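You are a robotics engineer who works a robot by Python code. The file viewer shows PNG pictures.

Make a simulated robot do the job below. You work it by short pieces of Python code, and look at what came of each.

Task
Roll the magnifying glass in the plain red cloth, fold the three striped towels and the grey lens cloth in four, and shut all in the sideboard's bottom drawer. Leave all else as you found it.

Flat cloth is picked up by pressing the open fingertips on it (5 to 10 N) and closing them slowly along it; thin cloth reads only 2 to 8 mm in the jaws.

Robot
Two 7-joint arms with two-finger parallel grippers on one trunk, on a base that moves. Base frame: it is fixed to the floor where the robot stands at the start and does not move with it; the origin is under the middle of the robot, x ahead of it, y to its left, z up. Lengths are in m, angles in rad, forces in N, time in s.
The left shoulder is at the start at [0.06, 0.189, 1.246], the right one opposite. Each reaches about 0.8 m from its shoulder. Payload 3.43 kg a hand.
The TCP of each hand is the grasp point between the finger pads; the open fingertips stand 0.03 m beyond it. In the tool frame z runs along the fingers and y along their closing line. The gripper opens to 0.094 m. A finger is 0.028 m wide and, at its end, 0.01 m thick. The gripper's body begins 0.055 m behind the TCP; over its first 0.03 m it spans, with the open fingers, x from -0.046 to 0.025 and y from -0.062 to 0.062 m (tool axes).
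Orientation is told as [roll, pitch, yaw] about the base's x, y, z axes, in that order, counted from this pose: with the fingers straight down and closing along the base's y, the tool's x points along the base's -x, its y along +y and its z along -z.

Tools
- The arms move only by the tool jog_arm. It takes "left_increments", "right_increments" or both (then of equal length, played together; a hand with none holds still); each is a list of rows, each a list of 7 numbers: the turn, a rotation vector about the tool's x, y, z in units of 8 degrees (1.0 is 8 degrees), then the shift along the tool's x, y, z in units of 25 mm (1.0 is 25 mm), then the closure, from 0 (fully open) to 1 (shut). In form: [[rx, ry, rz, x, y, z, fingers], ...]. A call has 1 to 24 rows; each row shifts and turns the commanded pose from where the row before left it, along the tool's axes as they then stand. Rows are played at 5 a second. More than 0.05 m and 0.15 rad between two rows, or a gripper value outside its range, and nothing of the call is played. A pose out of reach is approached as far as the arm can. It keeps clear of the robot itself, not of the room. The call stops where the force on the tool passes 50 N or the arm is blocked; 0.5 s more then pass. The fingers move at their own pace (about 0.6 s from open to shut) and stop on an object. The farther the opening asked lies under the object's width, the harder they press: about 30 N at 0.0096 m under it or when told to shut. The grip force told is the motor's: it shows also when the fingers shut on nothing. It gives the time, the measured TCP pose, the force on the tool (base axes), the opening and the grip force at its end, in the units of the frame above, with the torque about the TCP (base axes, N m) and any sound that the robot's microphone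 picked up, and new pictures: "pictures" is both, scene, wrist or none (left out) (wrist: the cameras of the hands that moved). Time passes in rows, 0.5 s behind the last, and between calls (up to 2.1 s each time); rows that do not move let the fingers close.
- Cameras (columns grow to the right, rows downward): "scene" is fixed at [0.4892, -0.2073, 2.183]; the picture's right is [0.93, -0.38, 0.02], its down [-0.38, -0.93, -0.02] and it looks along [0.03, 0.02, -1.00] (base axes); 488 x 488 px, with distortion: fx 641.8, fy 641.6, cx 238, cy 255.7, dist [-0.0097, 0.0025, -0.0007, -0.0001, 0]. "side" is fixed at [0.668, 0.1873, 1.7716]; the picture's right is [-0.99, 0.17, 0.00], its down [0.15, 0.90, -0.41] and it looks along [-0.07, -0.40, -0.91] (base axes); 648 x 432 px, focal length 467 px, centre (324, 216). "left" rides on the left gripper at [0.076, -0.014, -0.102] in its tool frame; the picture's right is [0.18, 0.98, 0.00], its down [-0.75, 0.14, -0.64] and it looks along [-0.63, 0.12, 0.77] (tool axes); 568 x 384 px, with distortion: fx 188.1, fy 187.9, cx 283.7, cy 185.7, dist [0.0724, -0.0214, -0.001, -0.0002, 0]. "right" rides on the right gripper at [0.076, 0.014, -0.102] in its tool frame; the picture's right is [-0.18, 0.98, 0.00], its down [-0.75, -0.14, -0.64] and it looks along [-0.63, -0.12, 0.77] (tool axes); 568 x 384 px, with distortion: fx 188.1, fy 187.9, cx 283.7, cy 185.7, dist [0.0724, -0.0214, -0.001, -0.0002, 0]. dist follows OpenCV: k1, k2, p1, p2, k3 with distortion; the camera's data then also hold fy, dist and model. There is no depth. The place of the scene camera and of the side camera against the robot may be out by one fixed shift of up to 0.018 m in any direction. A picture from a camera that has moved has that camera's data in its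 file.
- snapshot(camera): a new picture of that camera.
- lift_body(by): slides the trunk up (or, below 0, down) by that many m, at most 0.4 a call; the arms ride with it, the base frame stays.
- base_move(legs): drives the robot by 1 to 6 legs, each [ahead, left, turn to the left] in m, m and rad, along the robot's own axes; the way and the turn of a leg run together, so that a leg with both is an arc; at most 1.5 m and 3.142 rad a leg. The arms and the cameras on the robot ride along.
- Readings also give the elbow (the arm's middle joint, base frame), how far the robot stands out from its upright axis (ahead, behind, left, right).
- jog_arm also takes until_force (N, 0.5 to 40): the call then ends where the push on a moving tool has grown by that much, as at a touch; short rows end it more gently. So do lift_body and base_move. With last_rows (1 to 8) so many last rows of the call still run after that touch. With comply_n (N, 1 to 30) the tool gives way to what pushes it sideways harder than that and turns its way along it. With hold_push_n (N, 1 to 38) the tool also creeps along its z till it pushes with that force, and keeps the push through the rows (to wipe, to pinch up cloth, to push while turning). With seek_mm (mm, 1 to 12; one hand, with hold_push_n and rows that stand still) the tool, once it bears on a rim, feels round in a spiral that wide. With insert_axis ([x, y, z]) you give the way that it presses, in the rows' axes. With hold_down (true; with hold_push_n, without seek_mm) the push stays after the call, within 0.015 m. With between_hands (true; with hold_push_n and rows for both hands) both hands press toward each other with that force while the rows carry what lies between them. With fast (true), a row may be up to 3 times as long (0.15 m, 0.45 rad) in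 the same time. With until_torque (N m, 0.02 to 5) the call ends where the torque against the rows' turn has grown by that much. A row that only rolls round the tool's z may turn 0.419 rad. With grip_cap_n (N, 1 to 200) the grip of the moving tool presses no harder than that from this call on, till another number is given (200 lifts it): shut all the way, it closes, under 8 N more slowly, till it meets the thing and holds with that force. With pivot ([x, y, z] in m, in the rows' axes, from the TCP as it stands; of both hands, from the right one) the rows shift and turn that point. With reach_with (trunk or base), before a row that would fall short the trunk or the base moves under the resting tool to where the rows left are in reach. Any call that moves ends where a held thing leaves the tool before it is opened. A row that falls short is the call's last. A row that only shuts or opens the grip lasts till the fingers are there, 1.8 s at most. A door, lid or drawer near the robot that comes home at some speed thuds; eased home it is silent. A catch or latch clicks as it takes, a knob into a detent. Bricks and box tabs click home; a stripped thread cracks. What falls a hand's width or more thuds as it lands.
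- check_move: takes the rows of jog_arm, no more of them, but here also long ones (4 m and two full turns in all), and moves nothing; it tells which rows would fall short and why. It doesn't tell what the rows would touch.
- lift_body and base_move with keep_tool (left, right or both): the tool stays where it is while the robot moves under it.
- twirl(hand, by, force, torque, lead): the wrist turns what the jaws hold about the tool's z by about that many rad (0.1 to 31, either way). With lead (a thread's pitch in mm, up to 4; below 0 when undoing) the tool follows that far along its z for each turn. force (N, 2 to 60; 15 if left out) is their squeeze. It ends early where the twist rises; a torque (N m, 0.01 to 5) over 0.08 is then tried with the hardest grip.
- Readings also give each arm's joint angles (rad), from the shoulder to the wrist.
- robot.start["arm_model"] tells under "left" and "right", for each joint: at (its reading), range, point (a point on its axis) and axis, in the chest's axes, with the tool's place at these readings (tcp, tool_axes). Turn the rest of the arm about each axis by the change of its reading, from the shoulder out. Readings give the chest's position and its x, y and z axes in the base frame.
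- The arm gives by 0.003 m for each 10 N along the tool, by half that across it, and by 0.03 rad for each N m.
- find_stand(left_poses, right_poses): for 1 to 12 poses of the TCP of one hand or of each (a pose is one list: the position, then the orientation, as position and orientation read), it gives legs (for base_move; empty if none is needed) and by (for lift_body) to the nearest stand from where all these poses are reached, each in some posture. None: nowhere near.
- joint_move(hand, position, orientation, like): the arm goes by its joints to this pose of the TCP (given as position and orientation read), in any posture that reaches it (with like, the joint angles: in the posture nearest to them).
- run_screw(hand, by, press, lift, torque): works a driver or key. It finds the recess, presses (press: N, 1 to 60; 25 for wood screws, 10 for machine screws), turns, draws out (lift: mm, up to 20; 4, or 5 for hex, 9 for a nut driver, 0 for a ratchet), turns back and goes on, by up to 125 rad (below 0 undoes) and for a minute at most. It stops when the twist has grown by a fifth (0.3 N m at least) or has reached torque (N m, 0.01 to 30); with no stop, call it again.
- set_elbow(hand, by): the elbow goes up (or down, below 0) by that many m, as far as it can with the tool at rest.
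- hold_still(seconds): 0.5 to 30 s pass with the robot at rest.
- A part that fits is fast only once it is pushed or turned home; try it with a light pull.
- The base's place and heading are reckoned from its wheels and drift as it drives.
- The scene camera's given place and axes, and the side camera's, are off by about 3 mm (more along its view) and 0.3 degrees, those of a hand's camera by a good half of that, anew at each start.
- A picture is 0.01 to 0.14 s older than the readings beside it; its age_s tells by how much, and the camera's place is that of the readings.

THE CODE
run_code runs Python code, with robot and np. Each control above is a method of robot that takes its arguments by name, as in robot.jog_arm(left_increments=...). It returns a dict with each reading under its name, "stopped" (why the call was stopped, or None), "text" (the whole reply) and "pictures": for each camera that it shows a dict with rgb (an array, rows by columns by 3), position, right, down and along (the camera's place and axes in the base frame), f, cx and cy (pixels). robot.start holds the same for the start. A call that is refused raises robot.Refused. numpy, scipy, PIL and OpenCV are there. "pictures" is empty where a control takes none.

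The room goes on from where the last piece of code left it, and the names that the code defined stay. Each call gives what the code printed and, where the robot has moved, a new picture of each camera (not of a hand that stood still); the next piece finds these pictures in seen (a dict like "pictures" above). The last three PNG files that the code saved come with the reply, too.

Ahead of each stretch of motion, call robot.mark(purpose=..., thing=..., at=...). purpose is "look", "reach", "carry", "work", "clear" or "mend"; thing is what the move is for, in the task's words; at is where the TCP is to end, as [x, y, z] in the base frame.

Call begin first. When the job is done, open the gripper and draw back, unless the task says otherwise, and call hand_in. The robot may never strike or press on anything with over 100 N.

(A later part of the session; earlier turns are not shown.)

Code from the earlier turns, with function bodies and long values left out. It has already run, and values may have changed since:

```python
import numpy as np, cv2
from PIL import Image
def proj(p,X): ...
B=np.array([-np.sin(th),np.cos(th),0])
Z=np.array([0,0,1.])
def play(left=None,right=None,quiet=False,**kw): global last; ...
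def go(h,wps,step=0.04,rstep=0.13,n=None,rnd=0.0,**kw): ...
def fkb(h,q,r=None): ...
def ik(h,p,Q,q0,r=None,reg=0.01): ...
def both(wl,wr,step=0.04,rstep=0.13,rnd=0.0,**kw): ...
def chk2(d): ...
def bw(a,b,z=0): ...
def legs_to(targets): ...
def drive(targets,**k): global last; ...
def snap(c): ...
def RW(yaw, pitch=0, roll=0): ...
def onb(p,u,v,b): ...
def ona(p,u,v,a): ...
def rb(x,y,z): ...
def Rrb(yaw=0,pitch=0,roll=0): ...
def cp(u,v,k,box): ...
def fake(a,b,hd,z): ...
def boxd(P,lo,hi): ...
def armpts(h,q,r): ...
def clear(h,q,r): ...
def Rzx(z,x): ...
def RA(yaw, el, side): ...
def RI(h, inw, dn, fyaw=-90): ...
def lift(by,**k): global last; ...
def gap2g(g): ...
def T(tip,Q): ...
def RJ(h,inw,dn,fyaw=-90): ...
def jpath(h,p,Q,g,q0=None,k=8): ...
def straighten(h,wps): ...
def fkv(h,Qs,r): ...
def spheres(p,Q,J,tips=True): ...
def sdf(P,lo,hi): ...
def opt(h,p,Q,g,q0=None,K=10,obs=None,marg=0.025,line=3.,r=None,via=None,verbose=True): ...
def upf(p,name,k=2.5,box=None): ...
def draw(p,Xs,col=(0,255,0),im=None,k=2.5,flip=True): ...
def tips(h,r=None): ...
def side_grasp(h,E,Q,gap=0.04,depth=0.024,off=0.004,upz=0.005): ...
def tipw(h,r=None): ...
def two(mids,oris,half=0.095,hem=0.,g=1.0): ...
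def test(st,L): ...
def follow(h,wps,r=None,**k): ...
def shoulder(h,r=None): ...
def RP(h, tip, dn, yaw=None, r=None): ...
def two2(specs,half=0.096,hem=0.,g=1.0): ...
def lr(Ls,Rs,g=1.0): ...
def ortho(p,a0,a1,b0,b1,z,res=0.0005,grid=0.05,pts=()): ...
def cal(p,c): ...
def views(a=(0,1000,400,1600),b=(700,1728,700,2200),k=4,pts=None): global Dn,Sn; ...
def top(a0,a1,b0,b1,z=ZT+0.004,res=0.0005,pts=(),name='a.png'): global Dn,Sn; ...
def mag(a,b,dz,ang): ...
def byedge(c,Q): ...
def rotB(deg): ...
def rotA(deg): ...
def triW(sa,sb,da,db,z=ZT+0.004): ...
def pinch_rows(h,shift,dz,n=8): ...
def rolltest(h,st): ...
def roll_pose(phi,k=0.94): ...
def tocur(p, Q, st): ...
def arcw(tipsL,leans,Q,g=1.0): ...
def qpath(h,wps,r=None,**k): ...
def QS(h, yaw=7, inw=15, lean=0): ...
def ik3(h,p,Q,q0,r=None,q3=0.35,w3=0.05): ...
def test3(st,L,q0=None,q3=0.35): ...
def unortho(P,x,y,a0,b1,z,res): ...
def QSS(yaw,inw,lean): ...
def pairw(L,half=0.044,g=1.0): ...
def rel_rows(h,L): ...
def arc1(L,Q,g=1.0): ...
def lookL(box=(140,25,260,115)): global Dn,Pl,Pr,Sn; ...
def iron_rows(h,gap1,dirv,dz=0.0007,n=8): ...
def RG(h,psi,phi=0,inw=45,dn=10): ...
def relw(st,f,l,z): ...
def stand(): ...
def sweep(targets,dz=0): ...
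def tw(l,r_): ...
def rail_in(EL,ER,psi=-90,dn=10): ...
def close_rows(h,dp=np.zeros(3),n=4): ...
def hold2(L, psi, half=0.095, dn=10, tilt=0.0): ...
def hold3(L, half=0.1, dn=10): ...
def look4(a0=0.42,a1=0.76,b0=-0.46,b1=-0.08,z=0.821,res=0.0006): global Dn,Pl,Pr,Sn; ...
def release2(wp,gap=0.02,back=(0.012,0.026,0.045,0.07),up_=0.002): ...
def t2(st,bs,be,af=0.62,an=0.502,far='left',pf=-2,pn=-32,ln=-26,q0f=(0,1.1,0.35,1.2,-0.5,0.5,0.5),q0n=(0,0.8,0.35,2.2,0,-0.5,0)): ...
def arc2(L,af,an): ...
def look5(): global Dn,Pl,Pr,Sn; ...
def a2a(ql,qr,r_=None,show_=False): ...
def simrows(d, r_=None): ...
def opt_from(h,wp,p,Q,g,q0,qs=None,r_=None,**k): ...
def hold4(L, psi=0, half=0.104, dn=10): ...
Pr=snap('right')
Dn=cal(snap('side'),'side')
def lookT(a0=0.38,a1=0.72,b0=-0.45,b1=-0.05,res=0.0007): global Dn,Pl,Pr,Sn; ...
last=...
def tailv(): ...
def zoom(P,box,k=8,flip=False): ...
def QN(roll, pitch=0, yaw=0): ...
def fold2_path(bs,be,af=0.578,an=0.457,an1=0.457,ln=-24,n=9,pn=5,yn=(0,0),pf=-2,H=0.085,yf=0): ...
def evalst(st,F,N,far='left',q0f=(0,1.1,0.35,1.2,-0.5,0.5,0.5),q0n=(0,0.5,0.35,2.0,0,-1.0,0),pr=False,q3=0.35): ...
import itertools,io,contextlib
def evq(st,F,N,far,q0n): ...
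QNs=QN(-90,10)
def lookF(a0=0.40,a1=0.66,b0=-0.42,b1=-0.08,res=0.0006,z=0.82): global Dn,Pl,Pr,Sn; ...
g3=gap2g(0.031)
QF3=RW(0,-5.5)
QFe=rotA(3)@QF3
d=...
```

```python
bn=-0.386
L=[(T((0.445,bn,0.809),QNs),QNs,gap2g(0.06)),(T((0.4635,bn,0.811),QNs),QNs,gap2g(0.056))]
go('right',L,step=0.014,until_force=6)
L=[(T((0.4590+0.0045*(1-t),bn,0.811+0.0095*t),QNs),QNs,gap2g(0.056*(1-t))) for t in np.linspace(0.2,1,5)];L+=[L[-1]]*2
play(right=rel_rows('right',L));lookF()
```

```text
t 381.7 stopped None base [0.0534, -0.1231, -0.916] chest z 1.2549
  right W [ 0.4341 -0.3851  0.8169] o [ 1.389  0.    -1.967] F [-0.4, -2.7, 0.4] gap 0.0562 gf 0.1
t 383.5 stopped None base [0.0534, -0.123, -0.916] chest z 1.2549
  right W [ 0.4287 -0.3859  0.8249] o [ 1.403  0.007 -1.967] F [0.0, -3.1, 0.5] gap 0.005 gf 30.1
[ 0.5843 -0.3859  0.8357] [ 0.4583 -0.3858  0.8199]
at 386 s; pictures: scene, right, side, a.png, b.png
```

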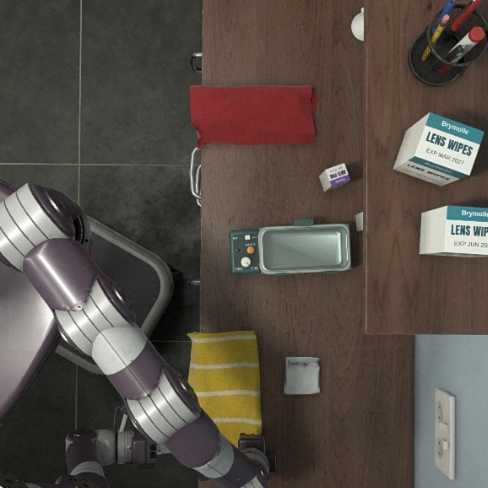

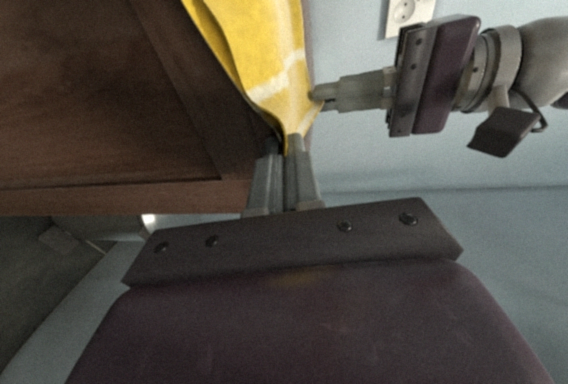

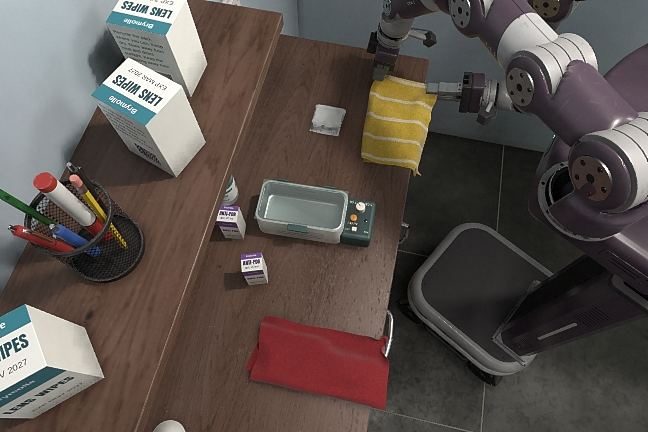

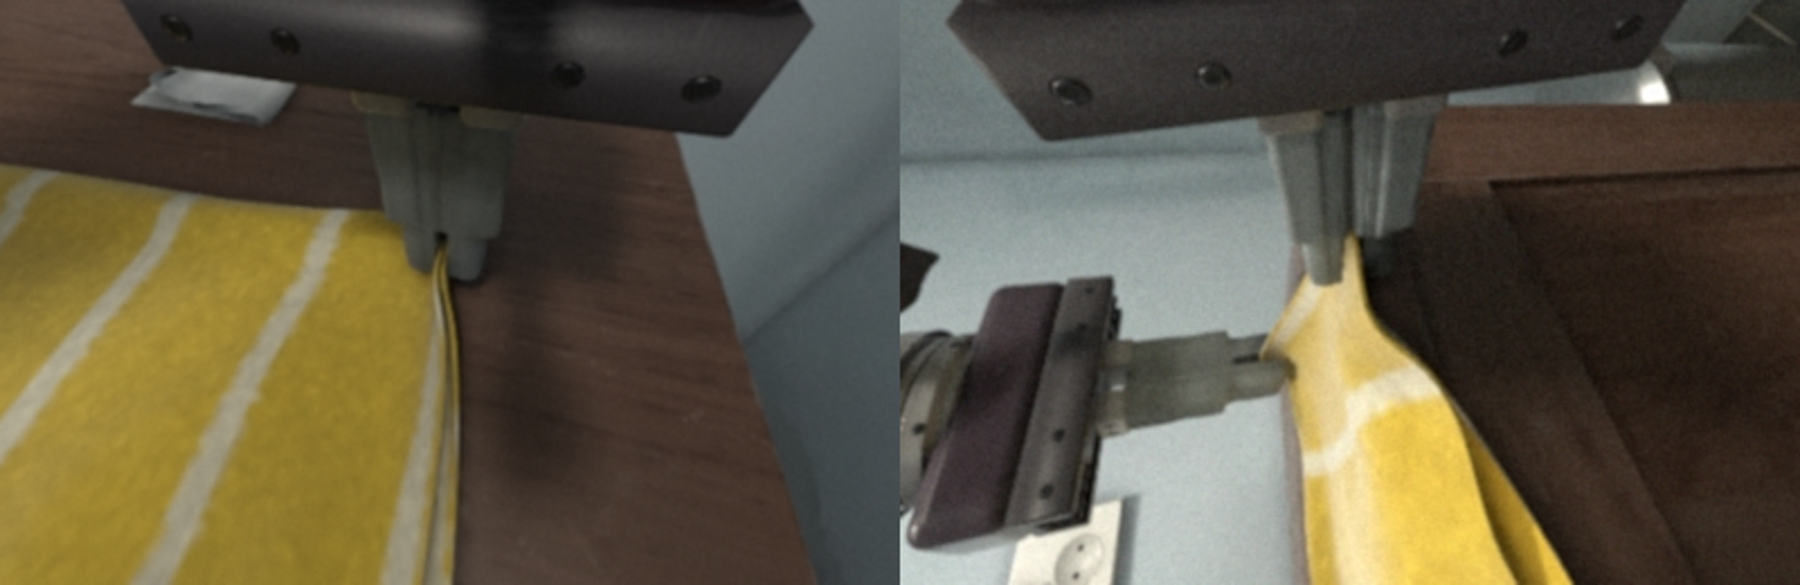

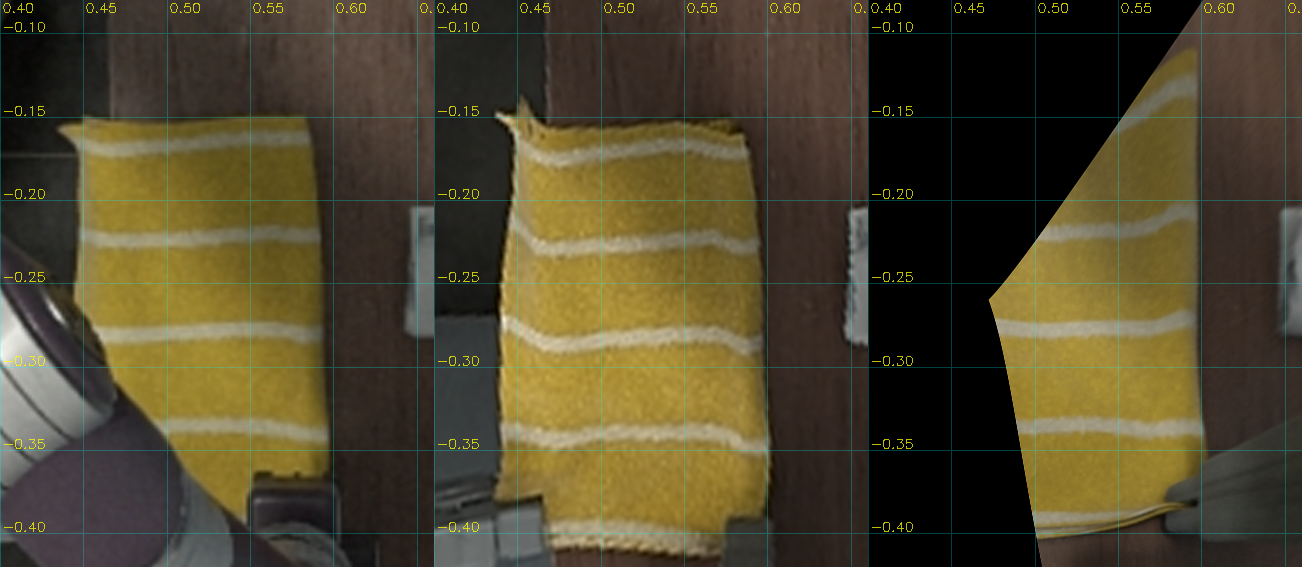

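```python
def fold2(ts,F0,F1,N0,N1,H=0.085,ln=-30,pf=-5.5,pf1=-3,pn=10,pn1=10,yn1=0,r1=90):
    sg=np.sign(N1[1]-N0[1]);F=[];N=[];F0,F1,N0,N1=map(np.array,(F0,F1,N0,N1))
    for t in ts:
        u=(1-np.cos(np.pi*t))/2;s_=np.sin(np.pi*t)
        Qf=rotA(sg*ln*t)@RW(0,pf+(pf1-pf)*t);F.append((T(F0+(F1-F0)*u+Z*(H-(F0[2]+F1[2]-N0[2]-N1[2])/2)*s_,Qf),Qf,1.0))
        Qn=QN(sg*(-90+(90+r1)*t),pn+(pn1-pn)*t,yn1*t);N.append((T(N0+(N1-N0)*u+Z*H*s_,Qn),Qn,1.0))
    return F,N
F0,N0=tipw('left'),tipw('right');F1=(0.574,-0.168,0.848);N1=(0.448,-0.169,0.838)
ts=np.linspace(0,1,25)[1:]
F,N=fold2(ts,F0,F1,N0,N1,H=0.078)
d=dict(left=rel_rows('left',F),right=rel_rows('right',N));simrows(d)
print(np.abs(np.array(d['right']))[:,:6].max(0))
print(robot.check_move(left_increments=d['left'],right_increments=d['right'])['text'][:600])
evalst(stand(),F,N,q0f=last['left_joint angles'],q0n=last['right_joint angles']);
```

```text
arm gaps [0.128 0.128 0.128 0.127 0.125 0.123 0.12  0.116 0.113 0.11  0.107 0.106
 0.105 0.105 0.103 0.094 0.084 0.075 0.067 0.061 0.058 0.057 0.058 0.062] 
hand gaps [0.106 0.104 0.102 0.1   0.099 0.099 0.1   0.101 0.102 0.105 0.108 0.111
 0.114 0.115 0.115 0.115 0.112 0.11  0.108 0.107 0.106 0.106 0.107 0.108] 
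 {'lcleaner': 0.032, 'lpanel': 0.047} [ 0.24  0.67  1.13  1.13  1.59  0.48 -1.24] [-1.14  1.47  0.78  1.24  0.62 -1.68 -1.37]
[0.0494 0.0163 0.985  0.0959 0.57   0.0789]
right hand would fall short: row 18, 20, 21, 22, 23, 24 (row 18: the arm would meet the robot's body; short by 0.006 m and 0.07 rad; the last pose is in reach with the trunk moved by -0.5 m; with reach_with the robot looks for a place from which the rows are in reach)
[  0.097  -0.093 -29.694   1.255] err 0.0 gap 0.05 step 0.31 min|q6| [0.2  1.76] elb 0.61 1.9 {}
at 389 s; pictures: scene, side
```

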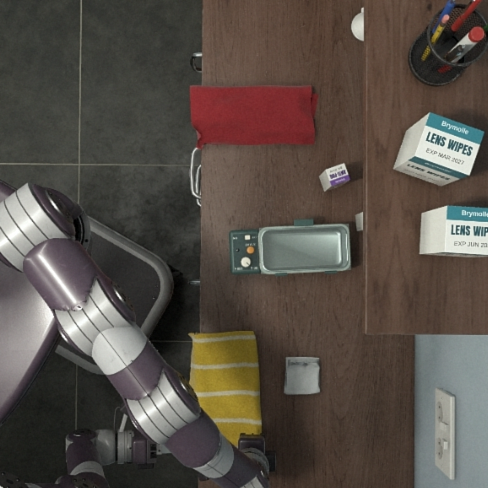

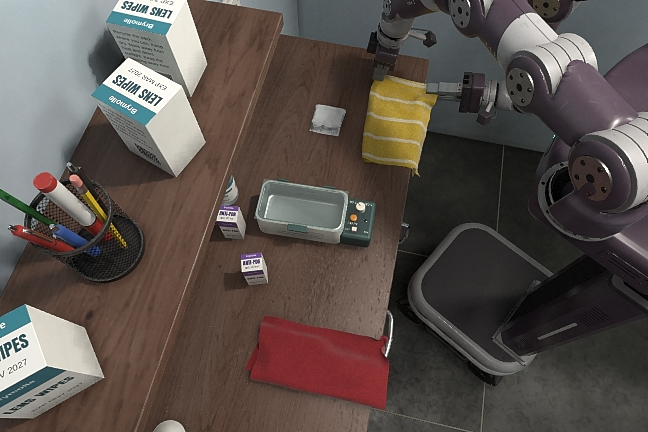

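```python
for pn1,yn1 in((30,0),(45,0),(10,12),(10,22),(25,12),(35,15),(0,12)):
    F,N=fold2(ts,F0,F1,N0,N1,H=0.078,pn1=pn1,yn1=yn1)
    d=dict(left=rel_rows('left',F),right=rel_rows('right',N))
    b_=io.StringIO()
    with contextlib.redirect_stdout(b_): g_=simrows(d)
    print(pn1,yn1,g_.min(0).round(3),robot.check_move(left_increments=d['left'],right_increments=d['right'])['text'][:170])
```

```text
30 0 [0.041 0.074] right hand would fall short: row 20, 21, 22 (row 20: the arm would meet the robot's body; short by 0.005 m and 0.052 rad; the last pose is in reach with the trunk moved b
45 0 [0.042 0.048] every row is in reach
10 12 [0.104 0.1  ] every row is in reach
10 22 [0.131 0.1  ] every row is in reach
25 12 [0.092 0.091] every row is in reach
35 15 [0.093 0.076] every row is in reach
0 12 [0.113 0.103] right hand would fall short: row 21, 23, 24 (row 21: the arm would meet the robot's body; short by 0.009 m and 0.122 rad; the last pose is in reach with the trunk moved b
at 401 s; pictures: scene, side
```

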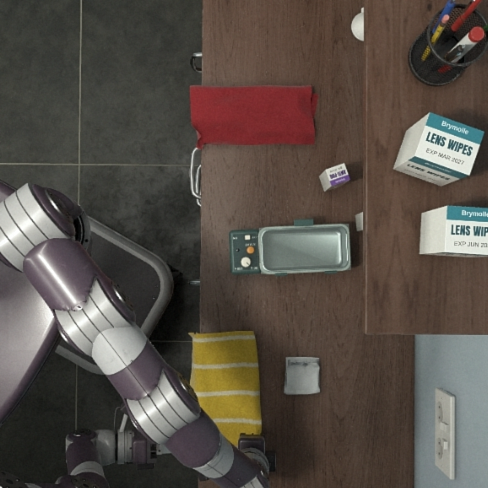

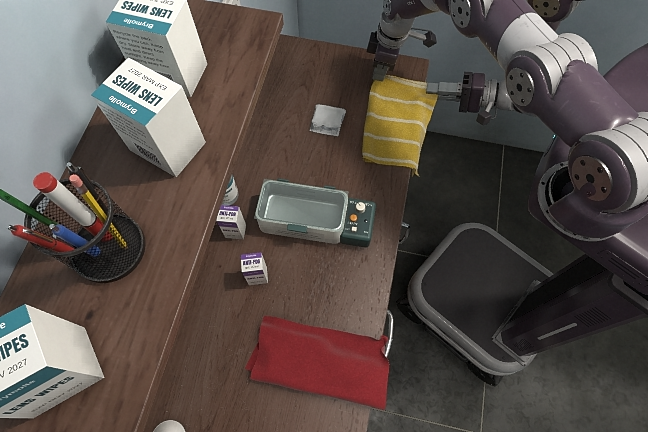

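```python
F,N=fold2(ts,F0,F1,N0,N1,H=0.078,pn1=18,yn1=13)
robot.mark(purpose='work',thing='yellow striped towel',at=[float(x) for x in N[-1][0]])
play(left=rel_rows('left',F[:12]),right=rel_rows('right',N[:12]));lookF()
```

```text
t 405.0 stopped None base [0.0534, -0.123, -0.916] chest z 1.2549
  left W [ 0.5764 -0.2688  0.9372] o [-0.258 -0.069 -0.377] F [0.6, 0.8, 0.7] gap 0.0026 gf 30.2
  right W [ 0.4252 -0.2804  0.9137] o [-0.012 -1.325 -0.279] F [-0.5, -2.9, 0.1] gap 0.005 gf 30.2
[ 0.5786 -0.2764  0.9083] [ 0.4541 -0.2773  0.9064]
at 407 s; pictures: scene, right, left, side, a.png, b.png
```

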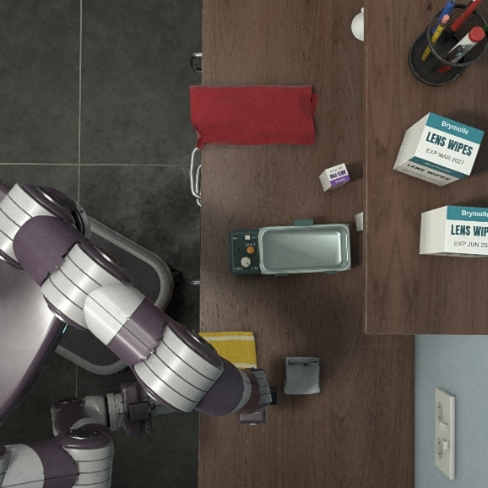

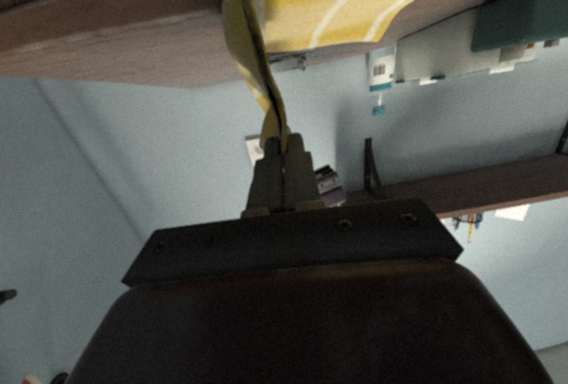

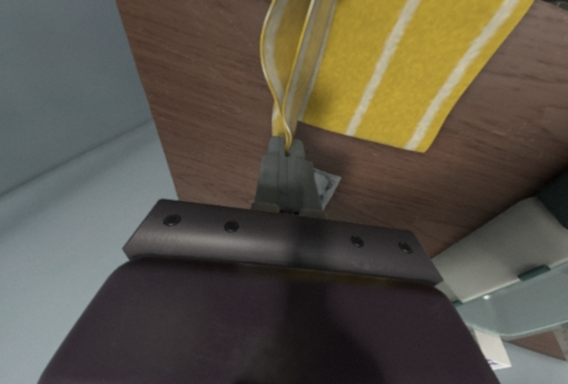

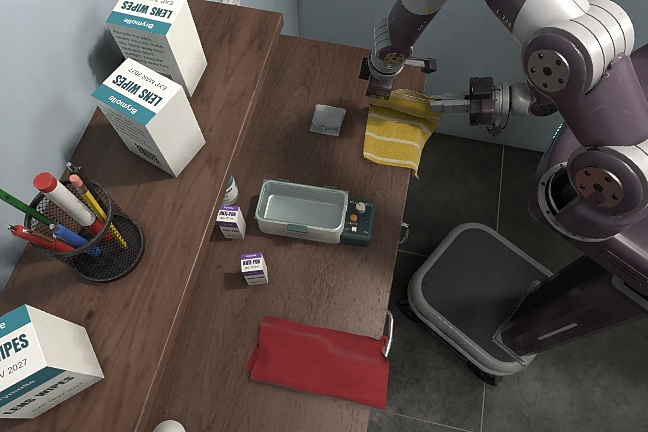

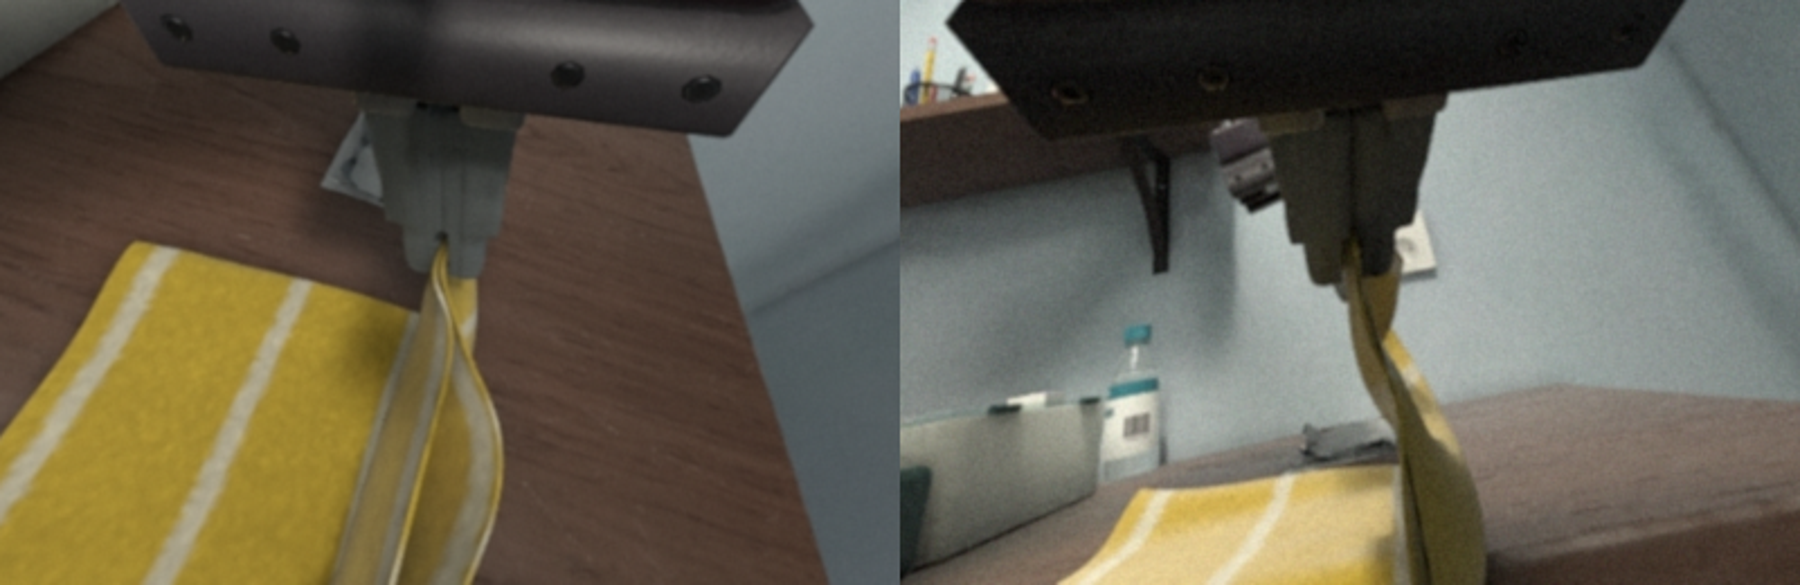

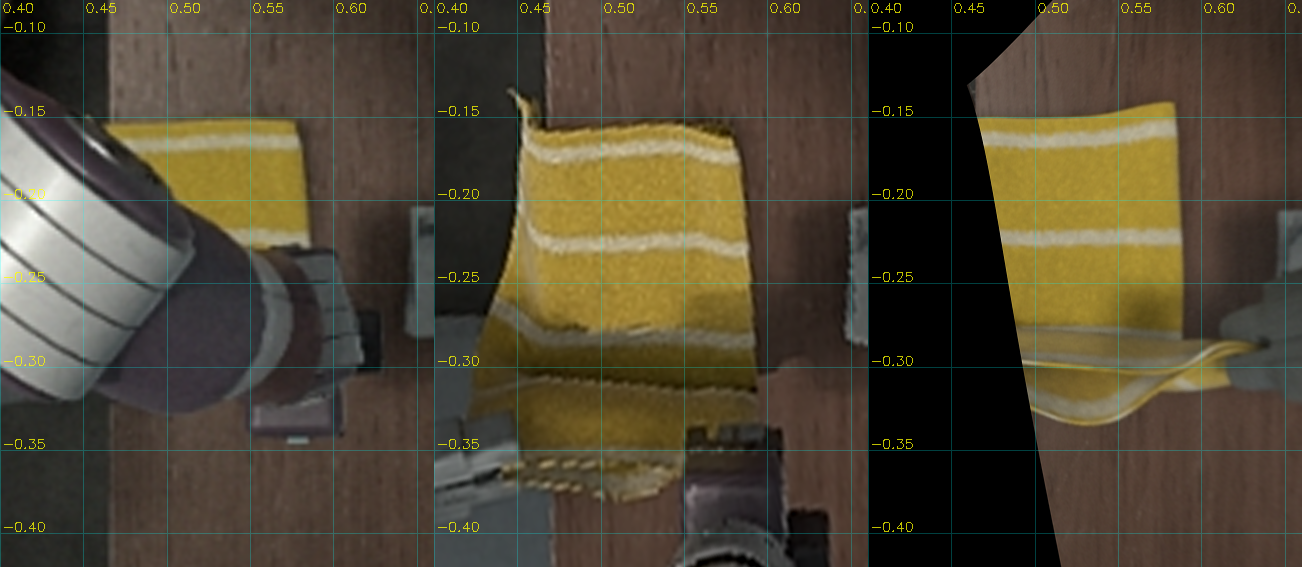

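```python
F1=(0.568,-0.170,0.848);N1=(0.443,-0.170,0.838)
F,N=fold2(ts,F0,F1,N0,N1,H=0.078,pn1=18,yn1=13)
d=dict(left=rel_rows('left',F[12:22]),right=rel_rows('right',N[12:22]));simrows(d)
play(**d);lookF()
```

```text
arm gaps [0.119 0.117 0.116 0.117 0.118 0.116 0.11  0.105 0.103 0.102] 
hand gaps [0.11  0.11  0.11  0.109 0.106 0.104 0.102 0.101 0.101 0.101] 
 {} [ 0.19  0.62  1.07  1.25  1.63  0.43 -1.24] [-0.89  1.21  0.99  1.35  0.15 -1.66 -1.25]
t 413.5 stopped None base [0.0534, -0.123, -0.916] chest z 1.2547
  left W [ 0.5674 -0.1599  0.8908] o [-0.485 -0.052 -0.371] F [0.7, 0.9, 0.7] gap 0.0026 gf 30.0
  right W [ 0.4153 -0.179   0.8667] o [-1.251 -0.251  1.302] F [-0.4, -2.3, 0.6] gap 0.005 gf 29.9
[ 0.5692 -0.1738  0.8643] [ 0.4432 -0.173   0.8576]
at 416 s; pictures: scene, right, left, side, a.png, b.png
```

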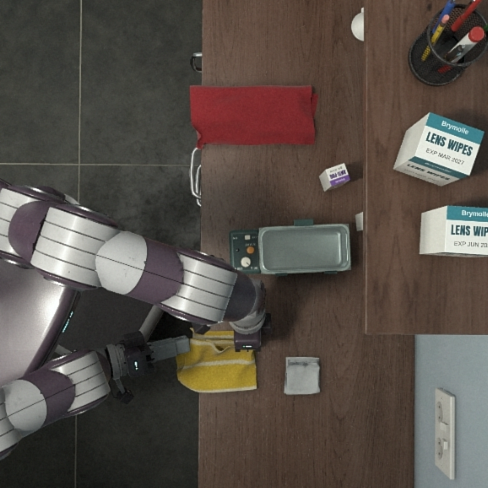

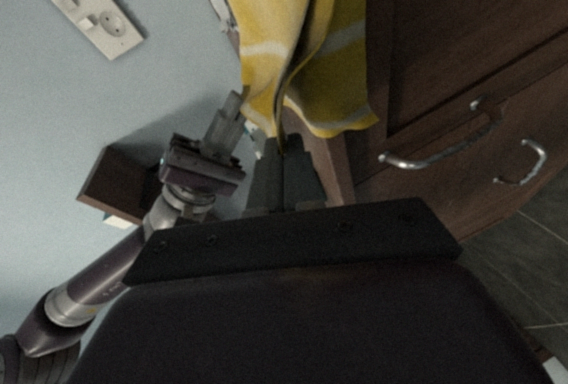

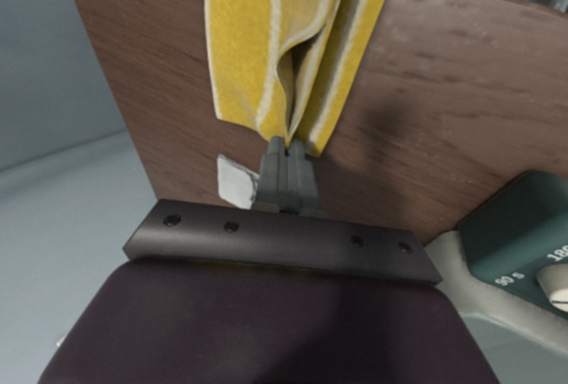

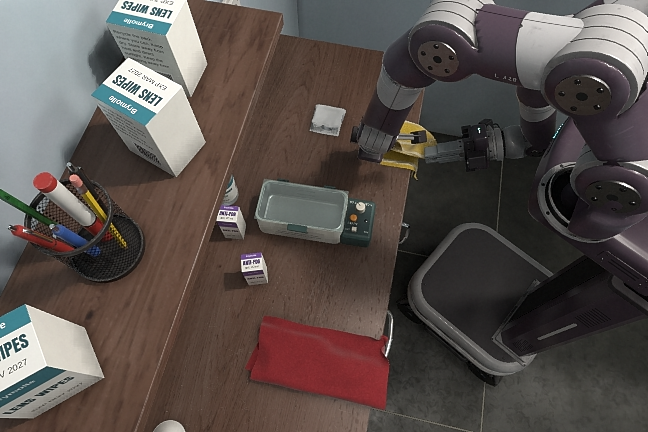

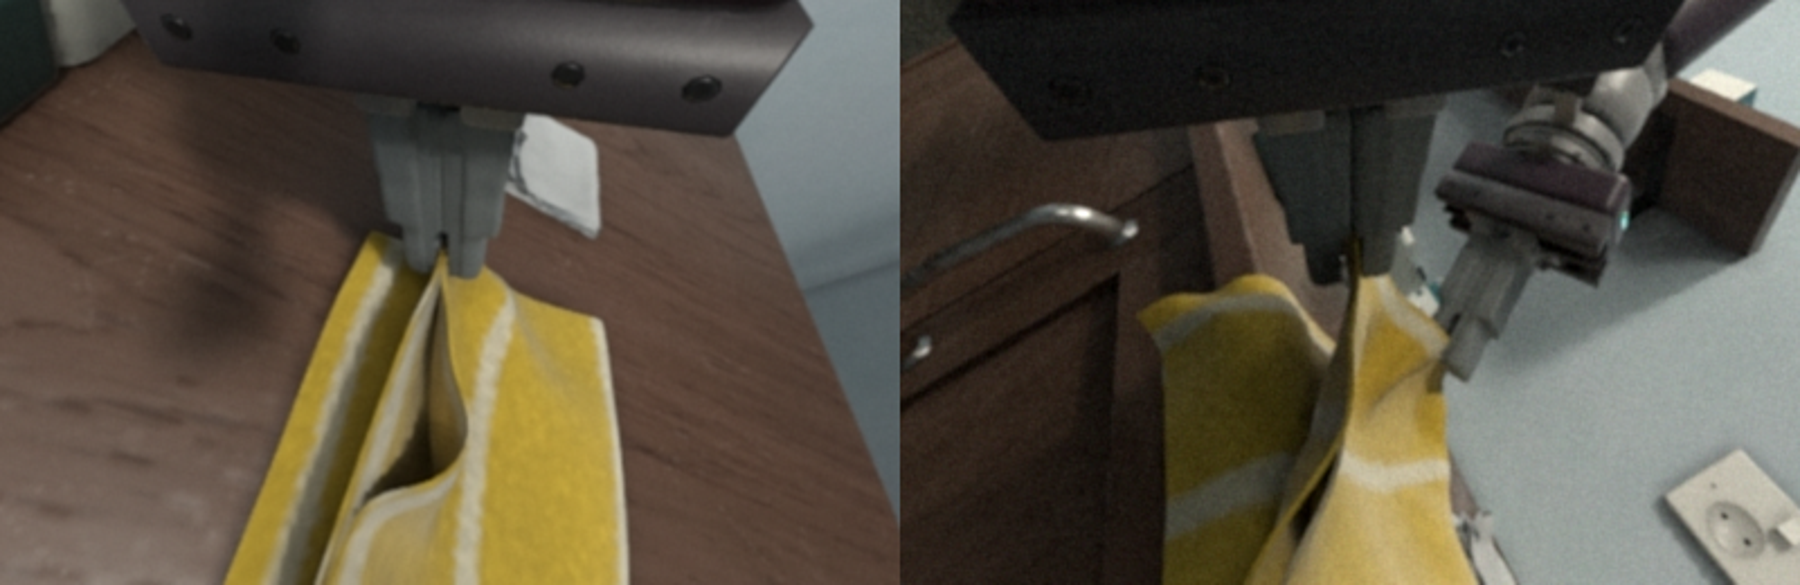

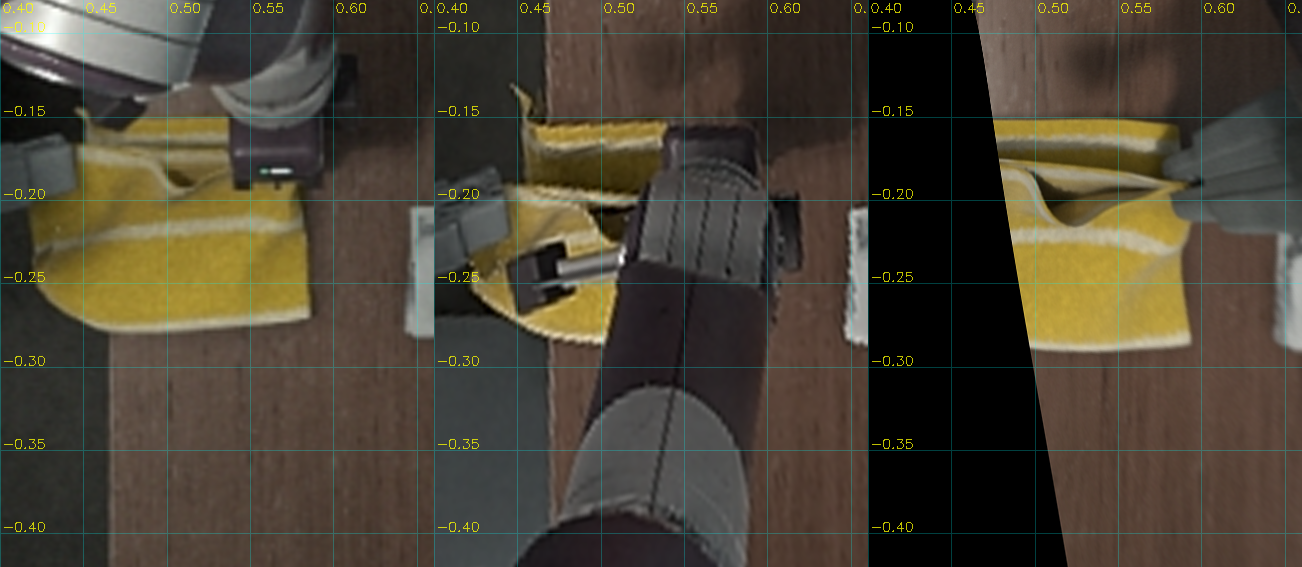

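```python
Qf=rotA(-32)@RW(0,-3);Qn=QN(90,18,14)
Lf=[(T((0.571,-0.168,0.853),Qf),Qf,1.0),(T((0.572,-0.164,0.843),Qf),Qf,1.0)]
Ln=[(T((0.443,-0.169,0.846),Qn),Qn,1.0),(T((0.443,-0.165,0.837),Qn),Qn,1.0)]
g2=gap2g(0.022);Qn2=QN(80,20,24)
Rf=release2(Lf[-1],gap=0.018,back=(0.010,0.022,0.036,0.05))
Rn=[(Ln[-1][0],Qn,g2),(Ln[-1][0],Qn,g2),(T((0.433,-0.168,0.838),Qn),Qn,g2),(T((0.420,-0.174,0.839),QN(90,19,18)),QN(90,19,18),g2),(T((0.408,-0.182,0.842),QN(85,20,21)),QN(85,20,21),g2),(T((0.396,-0.195,0.848),Qn2),Qn2,g2)]
d=dict(left=rel_rows('left',Lf+Rf),right=rel_rows('right',Ln+Rn));simrows(d)
c=robot.check_move(left_increments=d['left'],right_increments=d['right'])['text'];print(c[:400])
if 'would fall short' not in c:
    play(left=rel_rows('left',Lf),right=rel_rows('right',Ln));lookF()
```

```text
arm gaps [0.109 0.107 0.107 0.107 0.107 0.129 0.15  0.18 ] 
hand gaps [0.108 0.108 0.109 0.109 0.123 0.143 0.163 0.188] 
 {'lcleaner': 0.023, 'lpanel': 0.037} [ 0.34  0.65  0.9   1.48  1.65  0.54 -1.43] [-0.52  1.22  1.07  1.38 -0.39 -1.7  -1.6 ]
every row is in reach
Traceback (most recent call last):
  File "code181", line 11, in <module>
    play(left=rel_rows('left',Lf),right=rel_rows('right',Ln));lookF()
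    ~~~~^^^^^^^^^^^^^^^^^^^^^^^^^^^^^^^^^^^^^^^^^^^^^^^^^^^^^
  File "code4", line 50, in play
    last=robot.jog_arm(**k)
Refused: row 1 steps farther than a row can; nothing moved
at 420 s; pictures: scene, side
```

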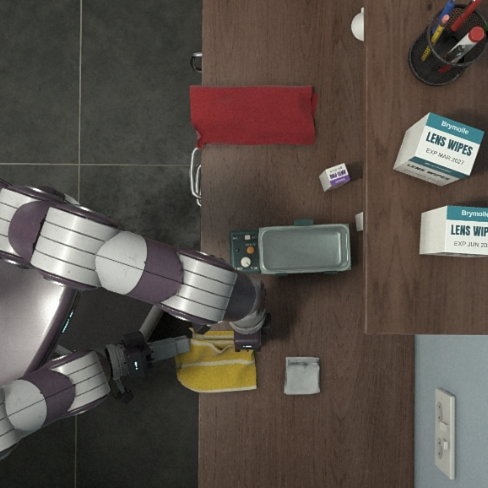

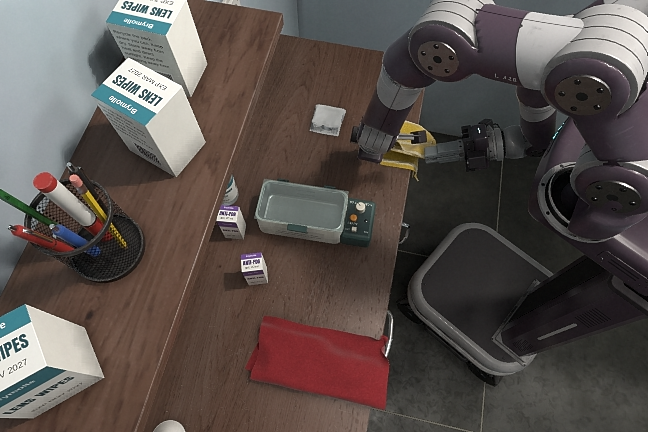

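```python
d=both(Lf[-1:],Ln[-1:],step=0.01,rstep=0.09);play(**d);lookF()
```

```text
t 424.5 stopped None base [0.0534, -0.123, -0.916] chest z 1.2547
  left W [ 0.5699 -0.1484  0.8678] o [-0.553 -0.04  -0.37 ] F [0.0, 0.9, 1.1] gap 0.0026 gf 30.5
  right W [ 0.4151 -0.1728  0.8468] o [-1.258  0.002  1.421] F [0.3, -2.3, 0.2] gap 0.0053 gf 30.3
[ 0.5713 -0.1642  0.8423] [ 0.4428 -0.1658  0.8376]
at 427 s; pictures: scene, right, left, side, a.png, b.png
```

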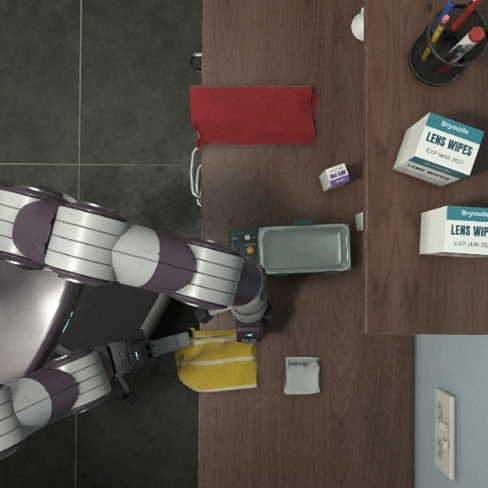

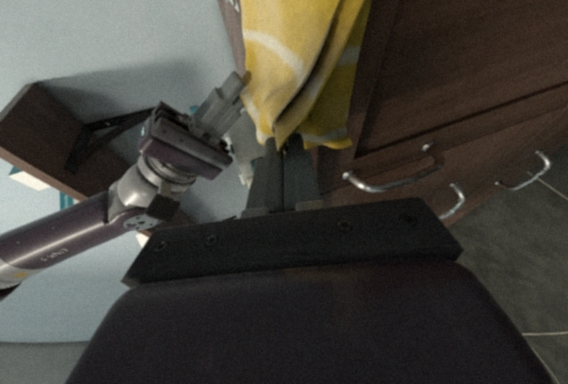

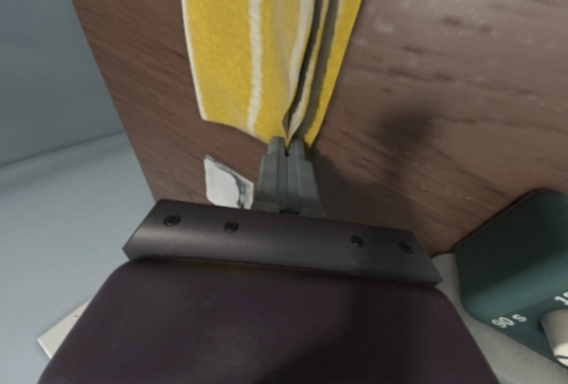

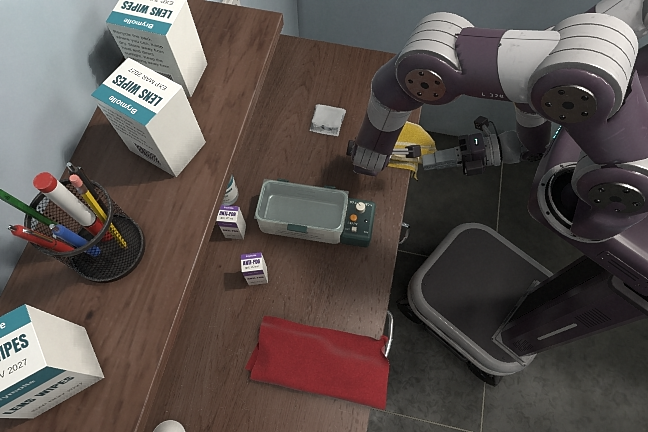

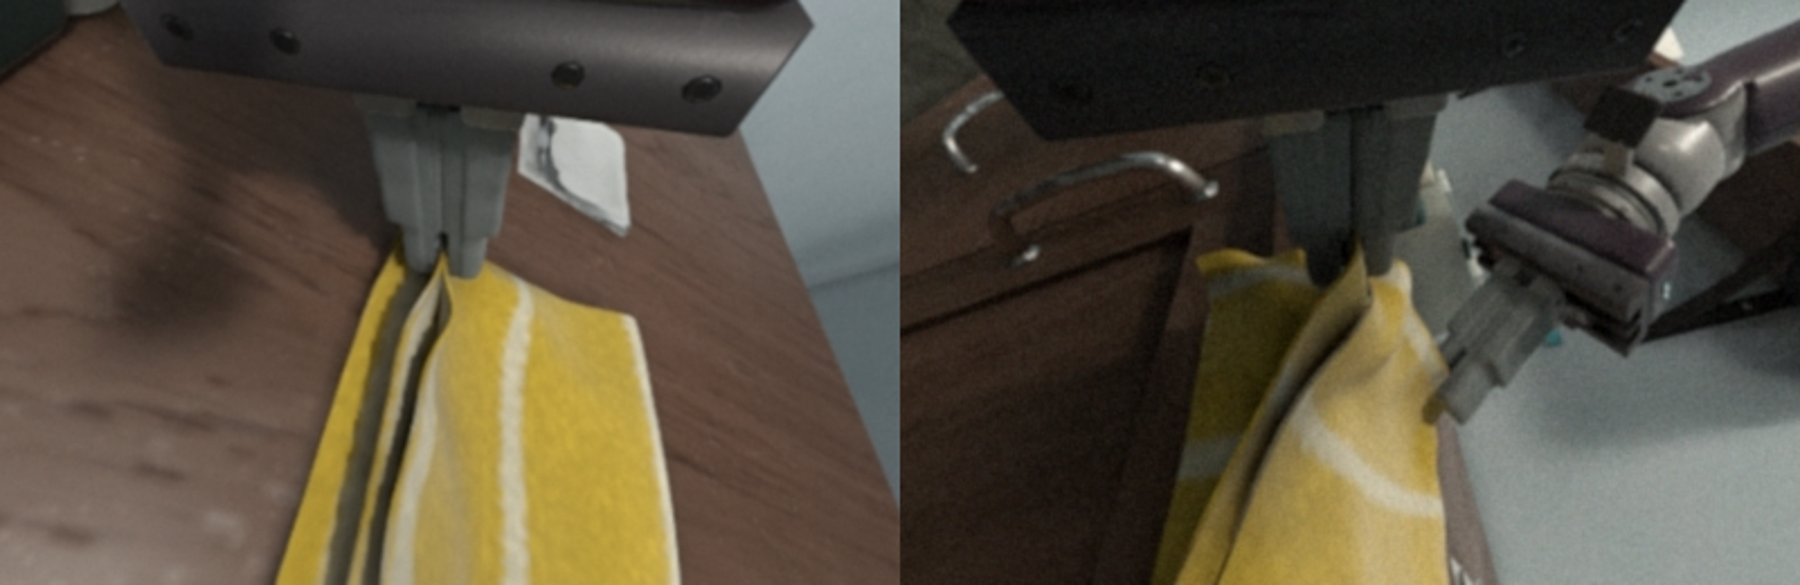

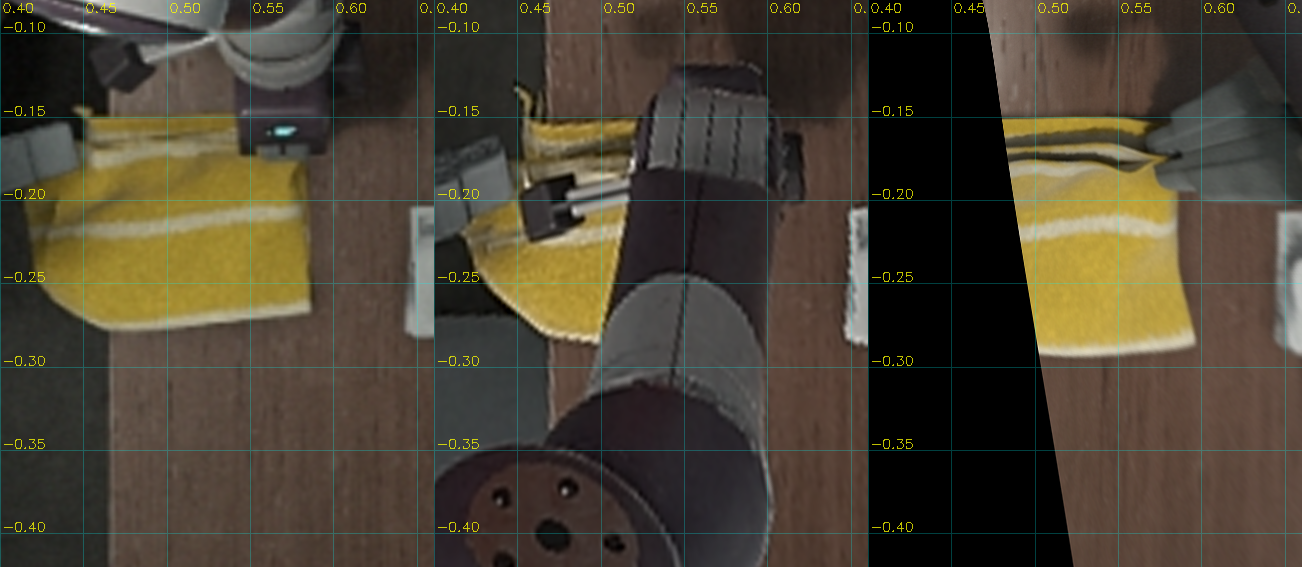

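```python
robot.mark(purpose='clear',thing='yellow striped towel',at=[float(x) for x in Rn[-1][0]])
play(left=rel_rows('left',Rf),right=rel_rows('right',Rn));lookF()
```

```text
t 429.7 stopped None base [0.0534, -0.123, -0.916] chest z 1.2527
  left W [ 0.5678 -0.122   0.9136] o [-0.562 -0.049 -0.369] F [0.5, 1.0, 1.0] gap 0.0175 gf 0.0
  right W [ 0.3693 -0.2062  0.8573] o [-1.213 -0.159  1.531] F [-0.3, -2.0, 0.2] gap 0.0221 gf 0.0
[ 0.5695 -0.1379  0.8882] [ 0.3951 -0.1948  0.8469]
at 431 s; pictures: scene, right, left, side, a.png, b.png
```

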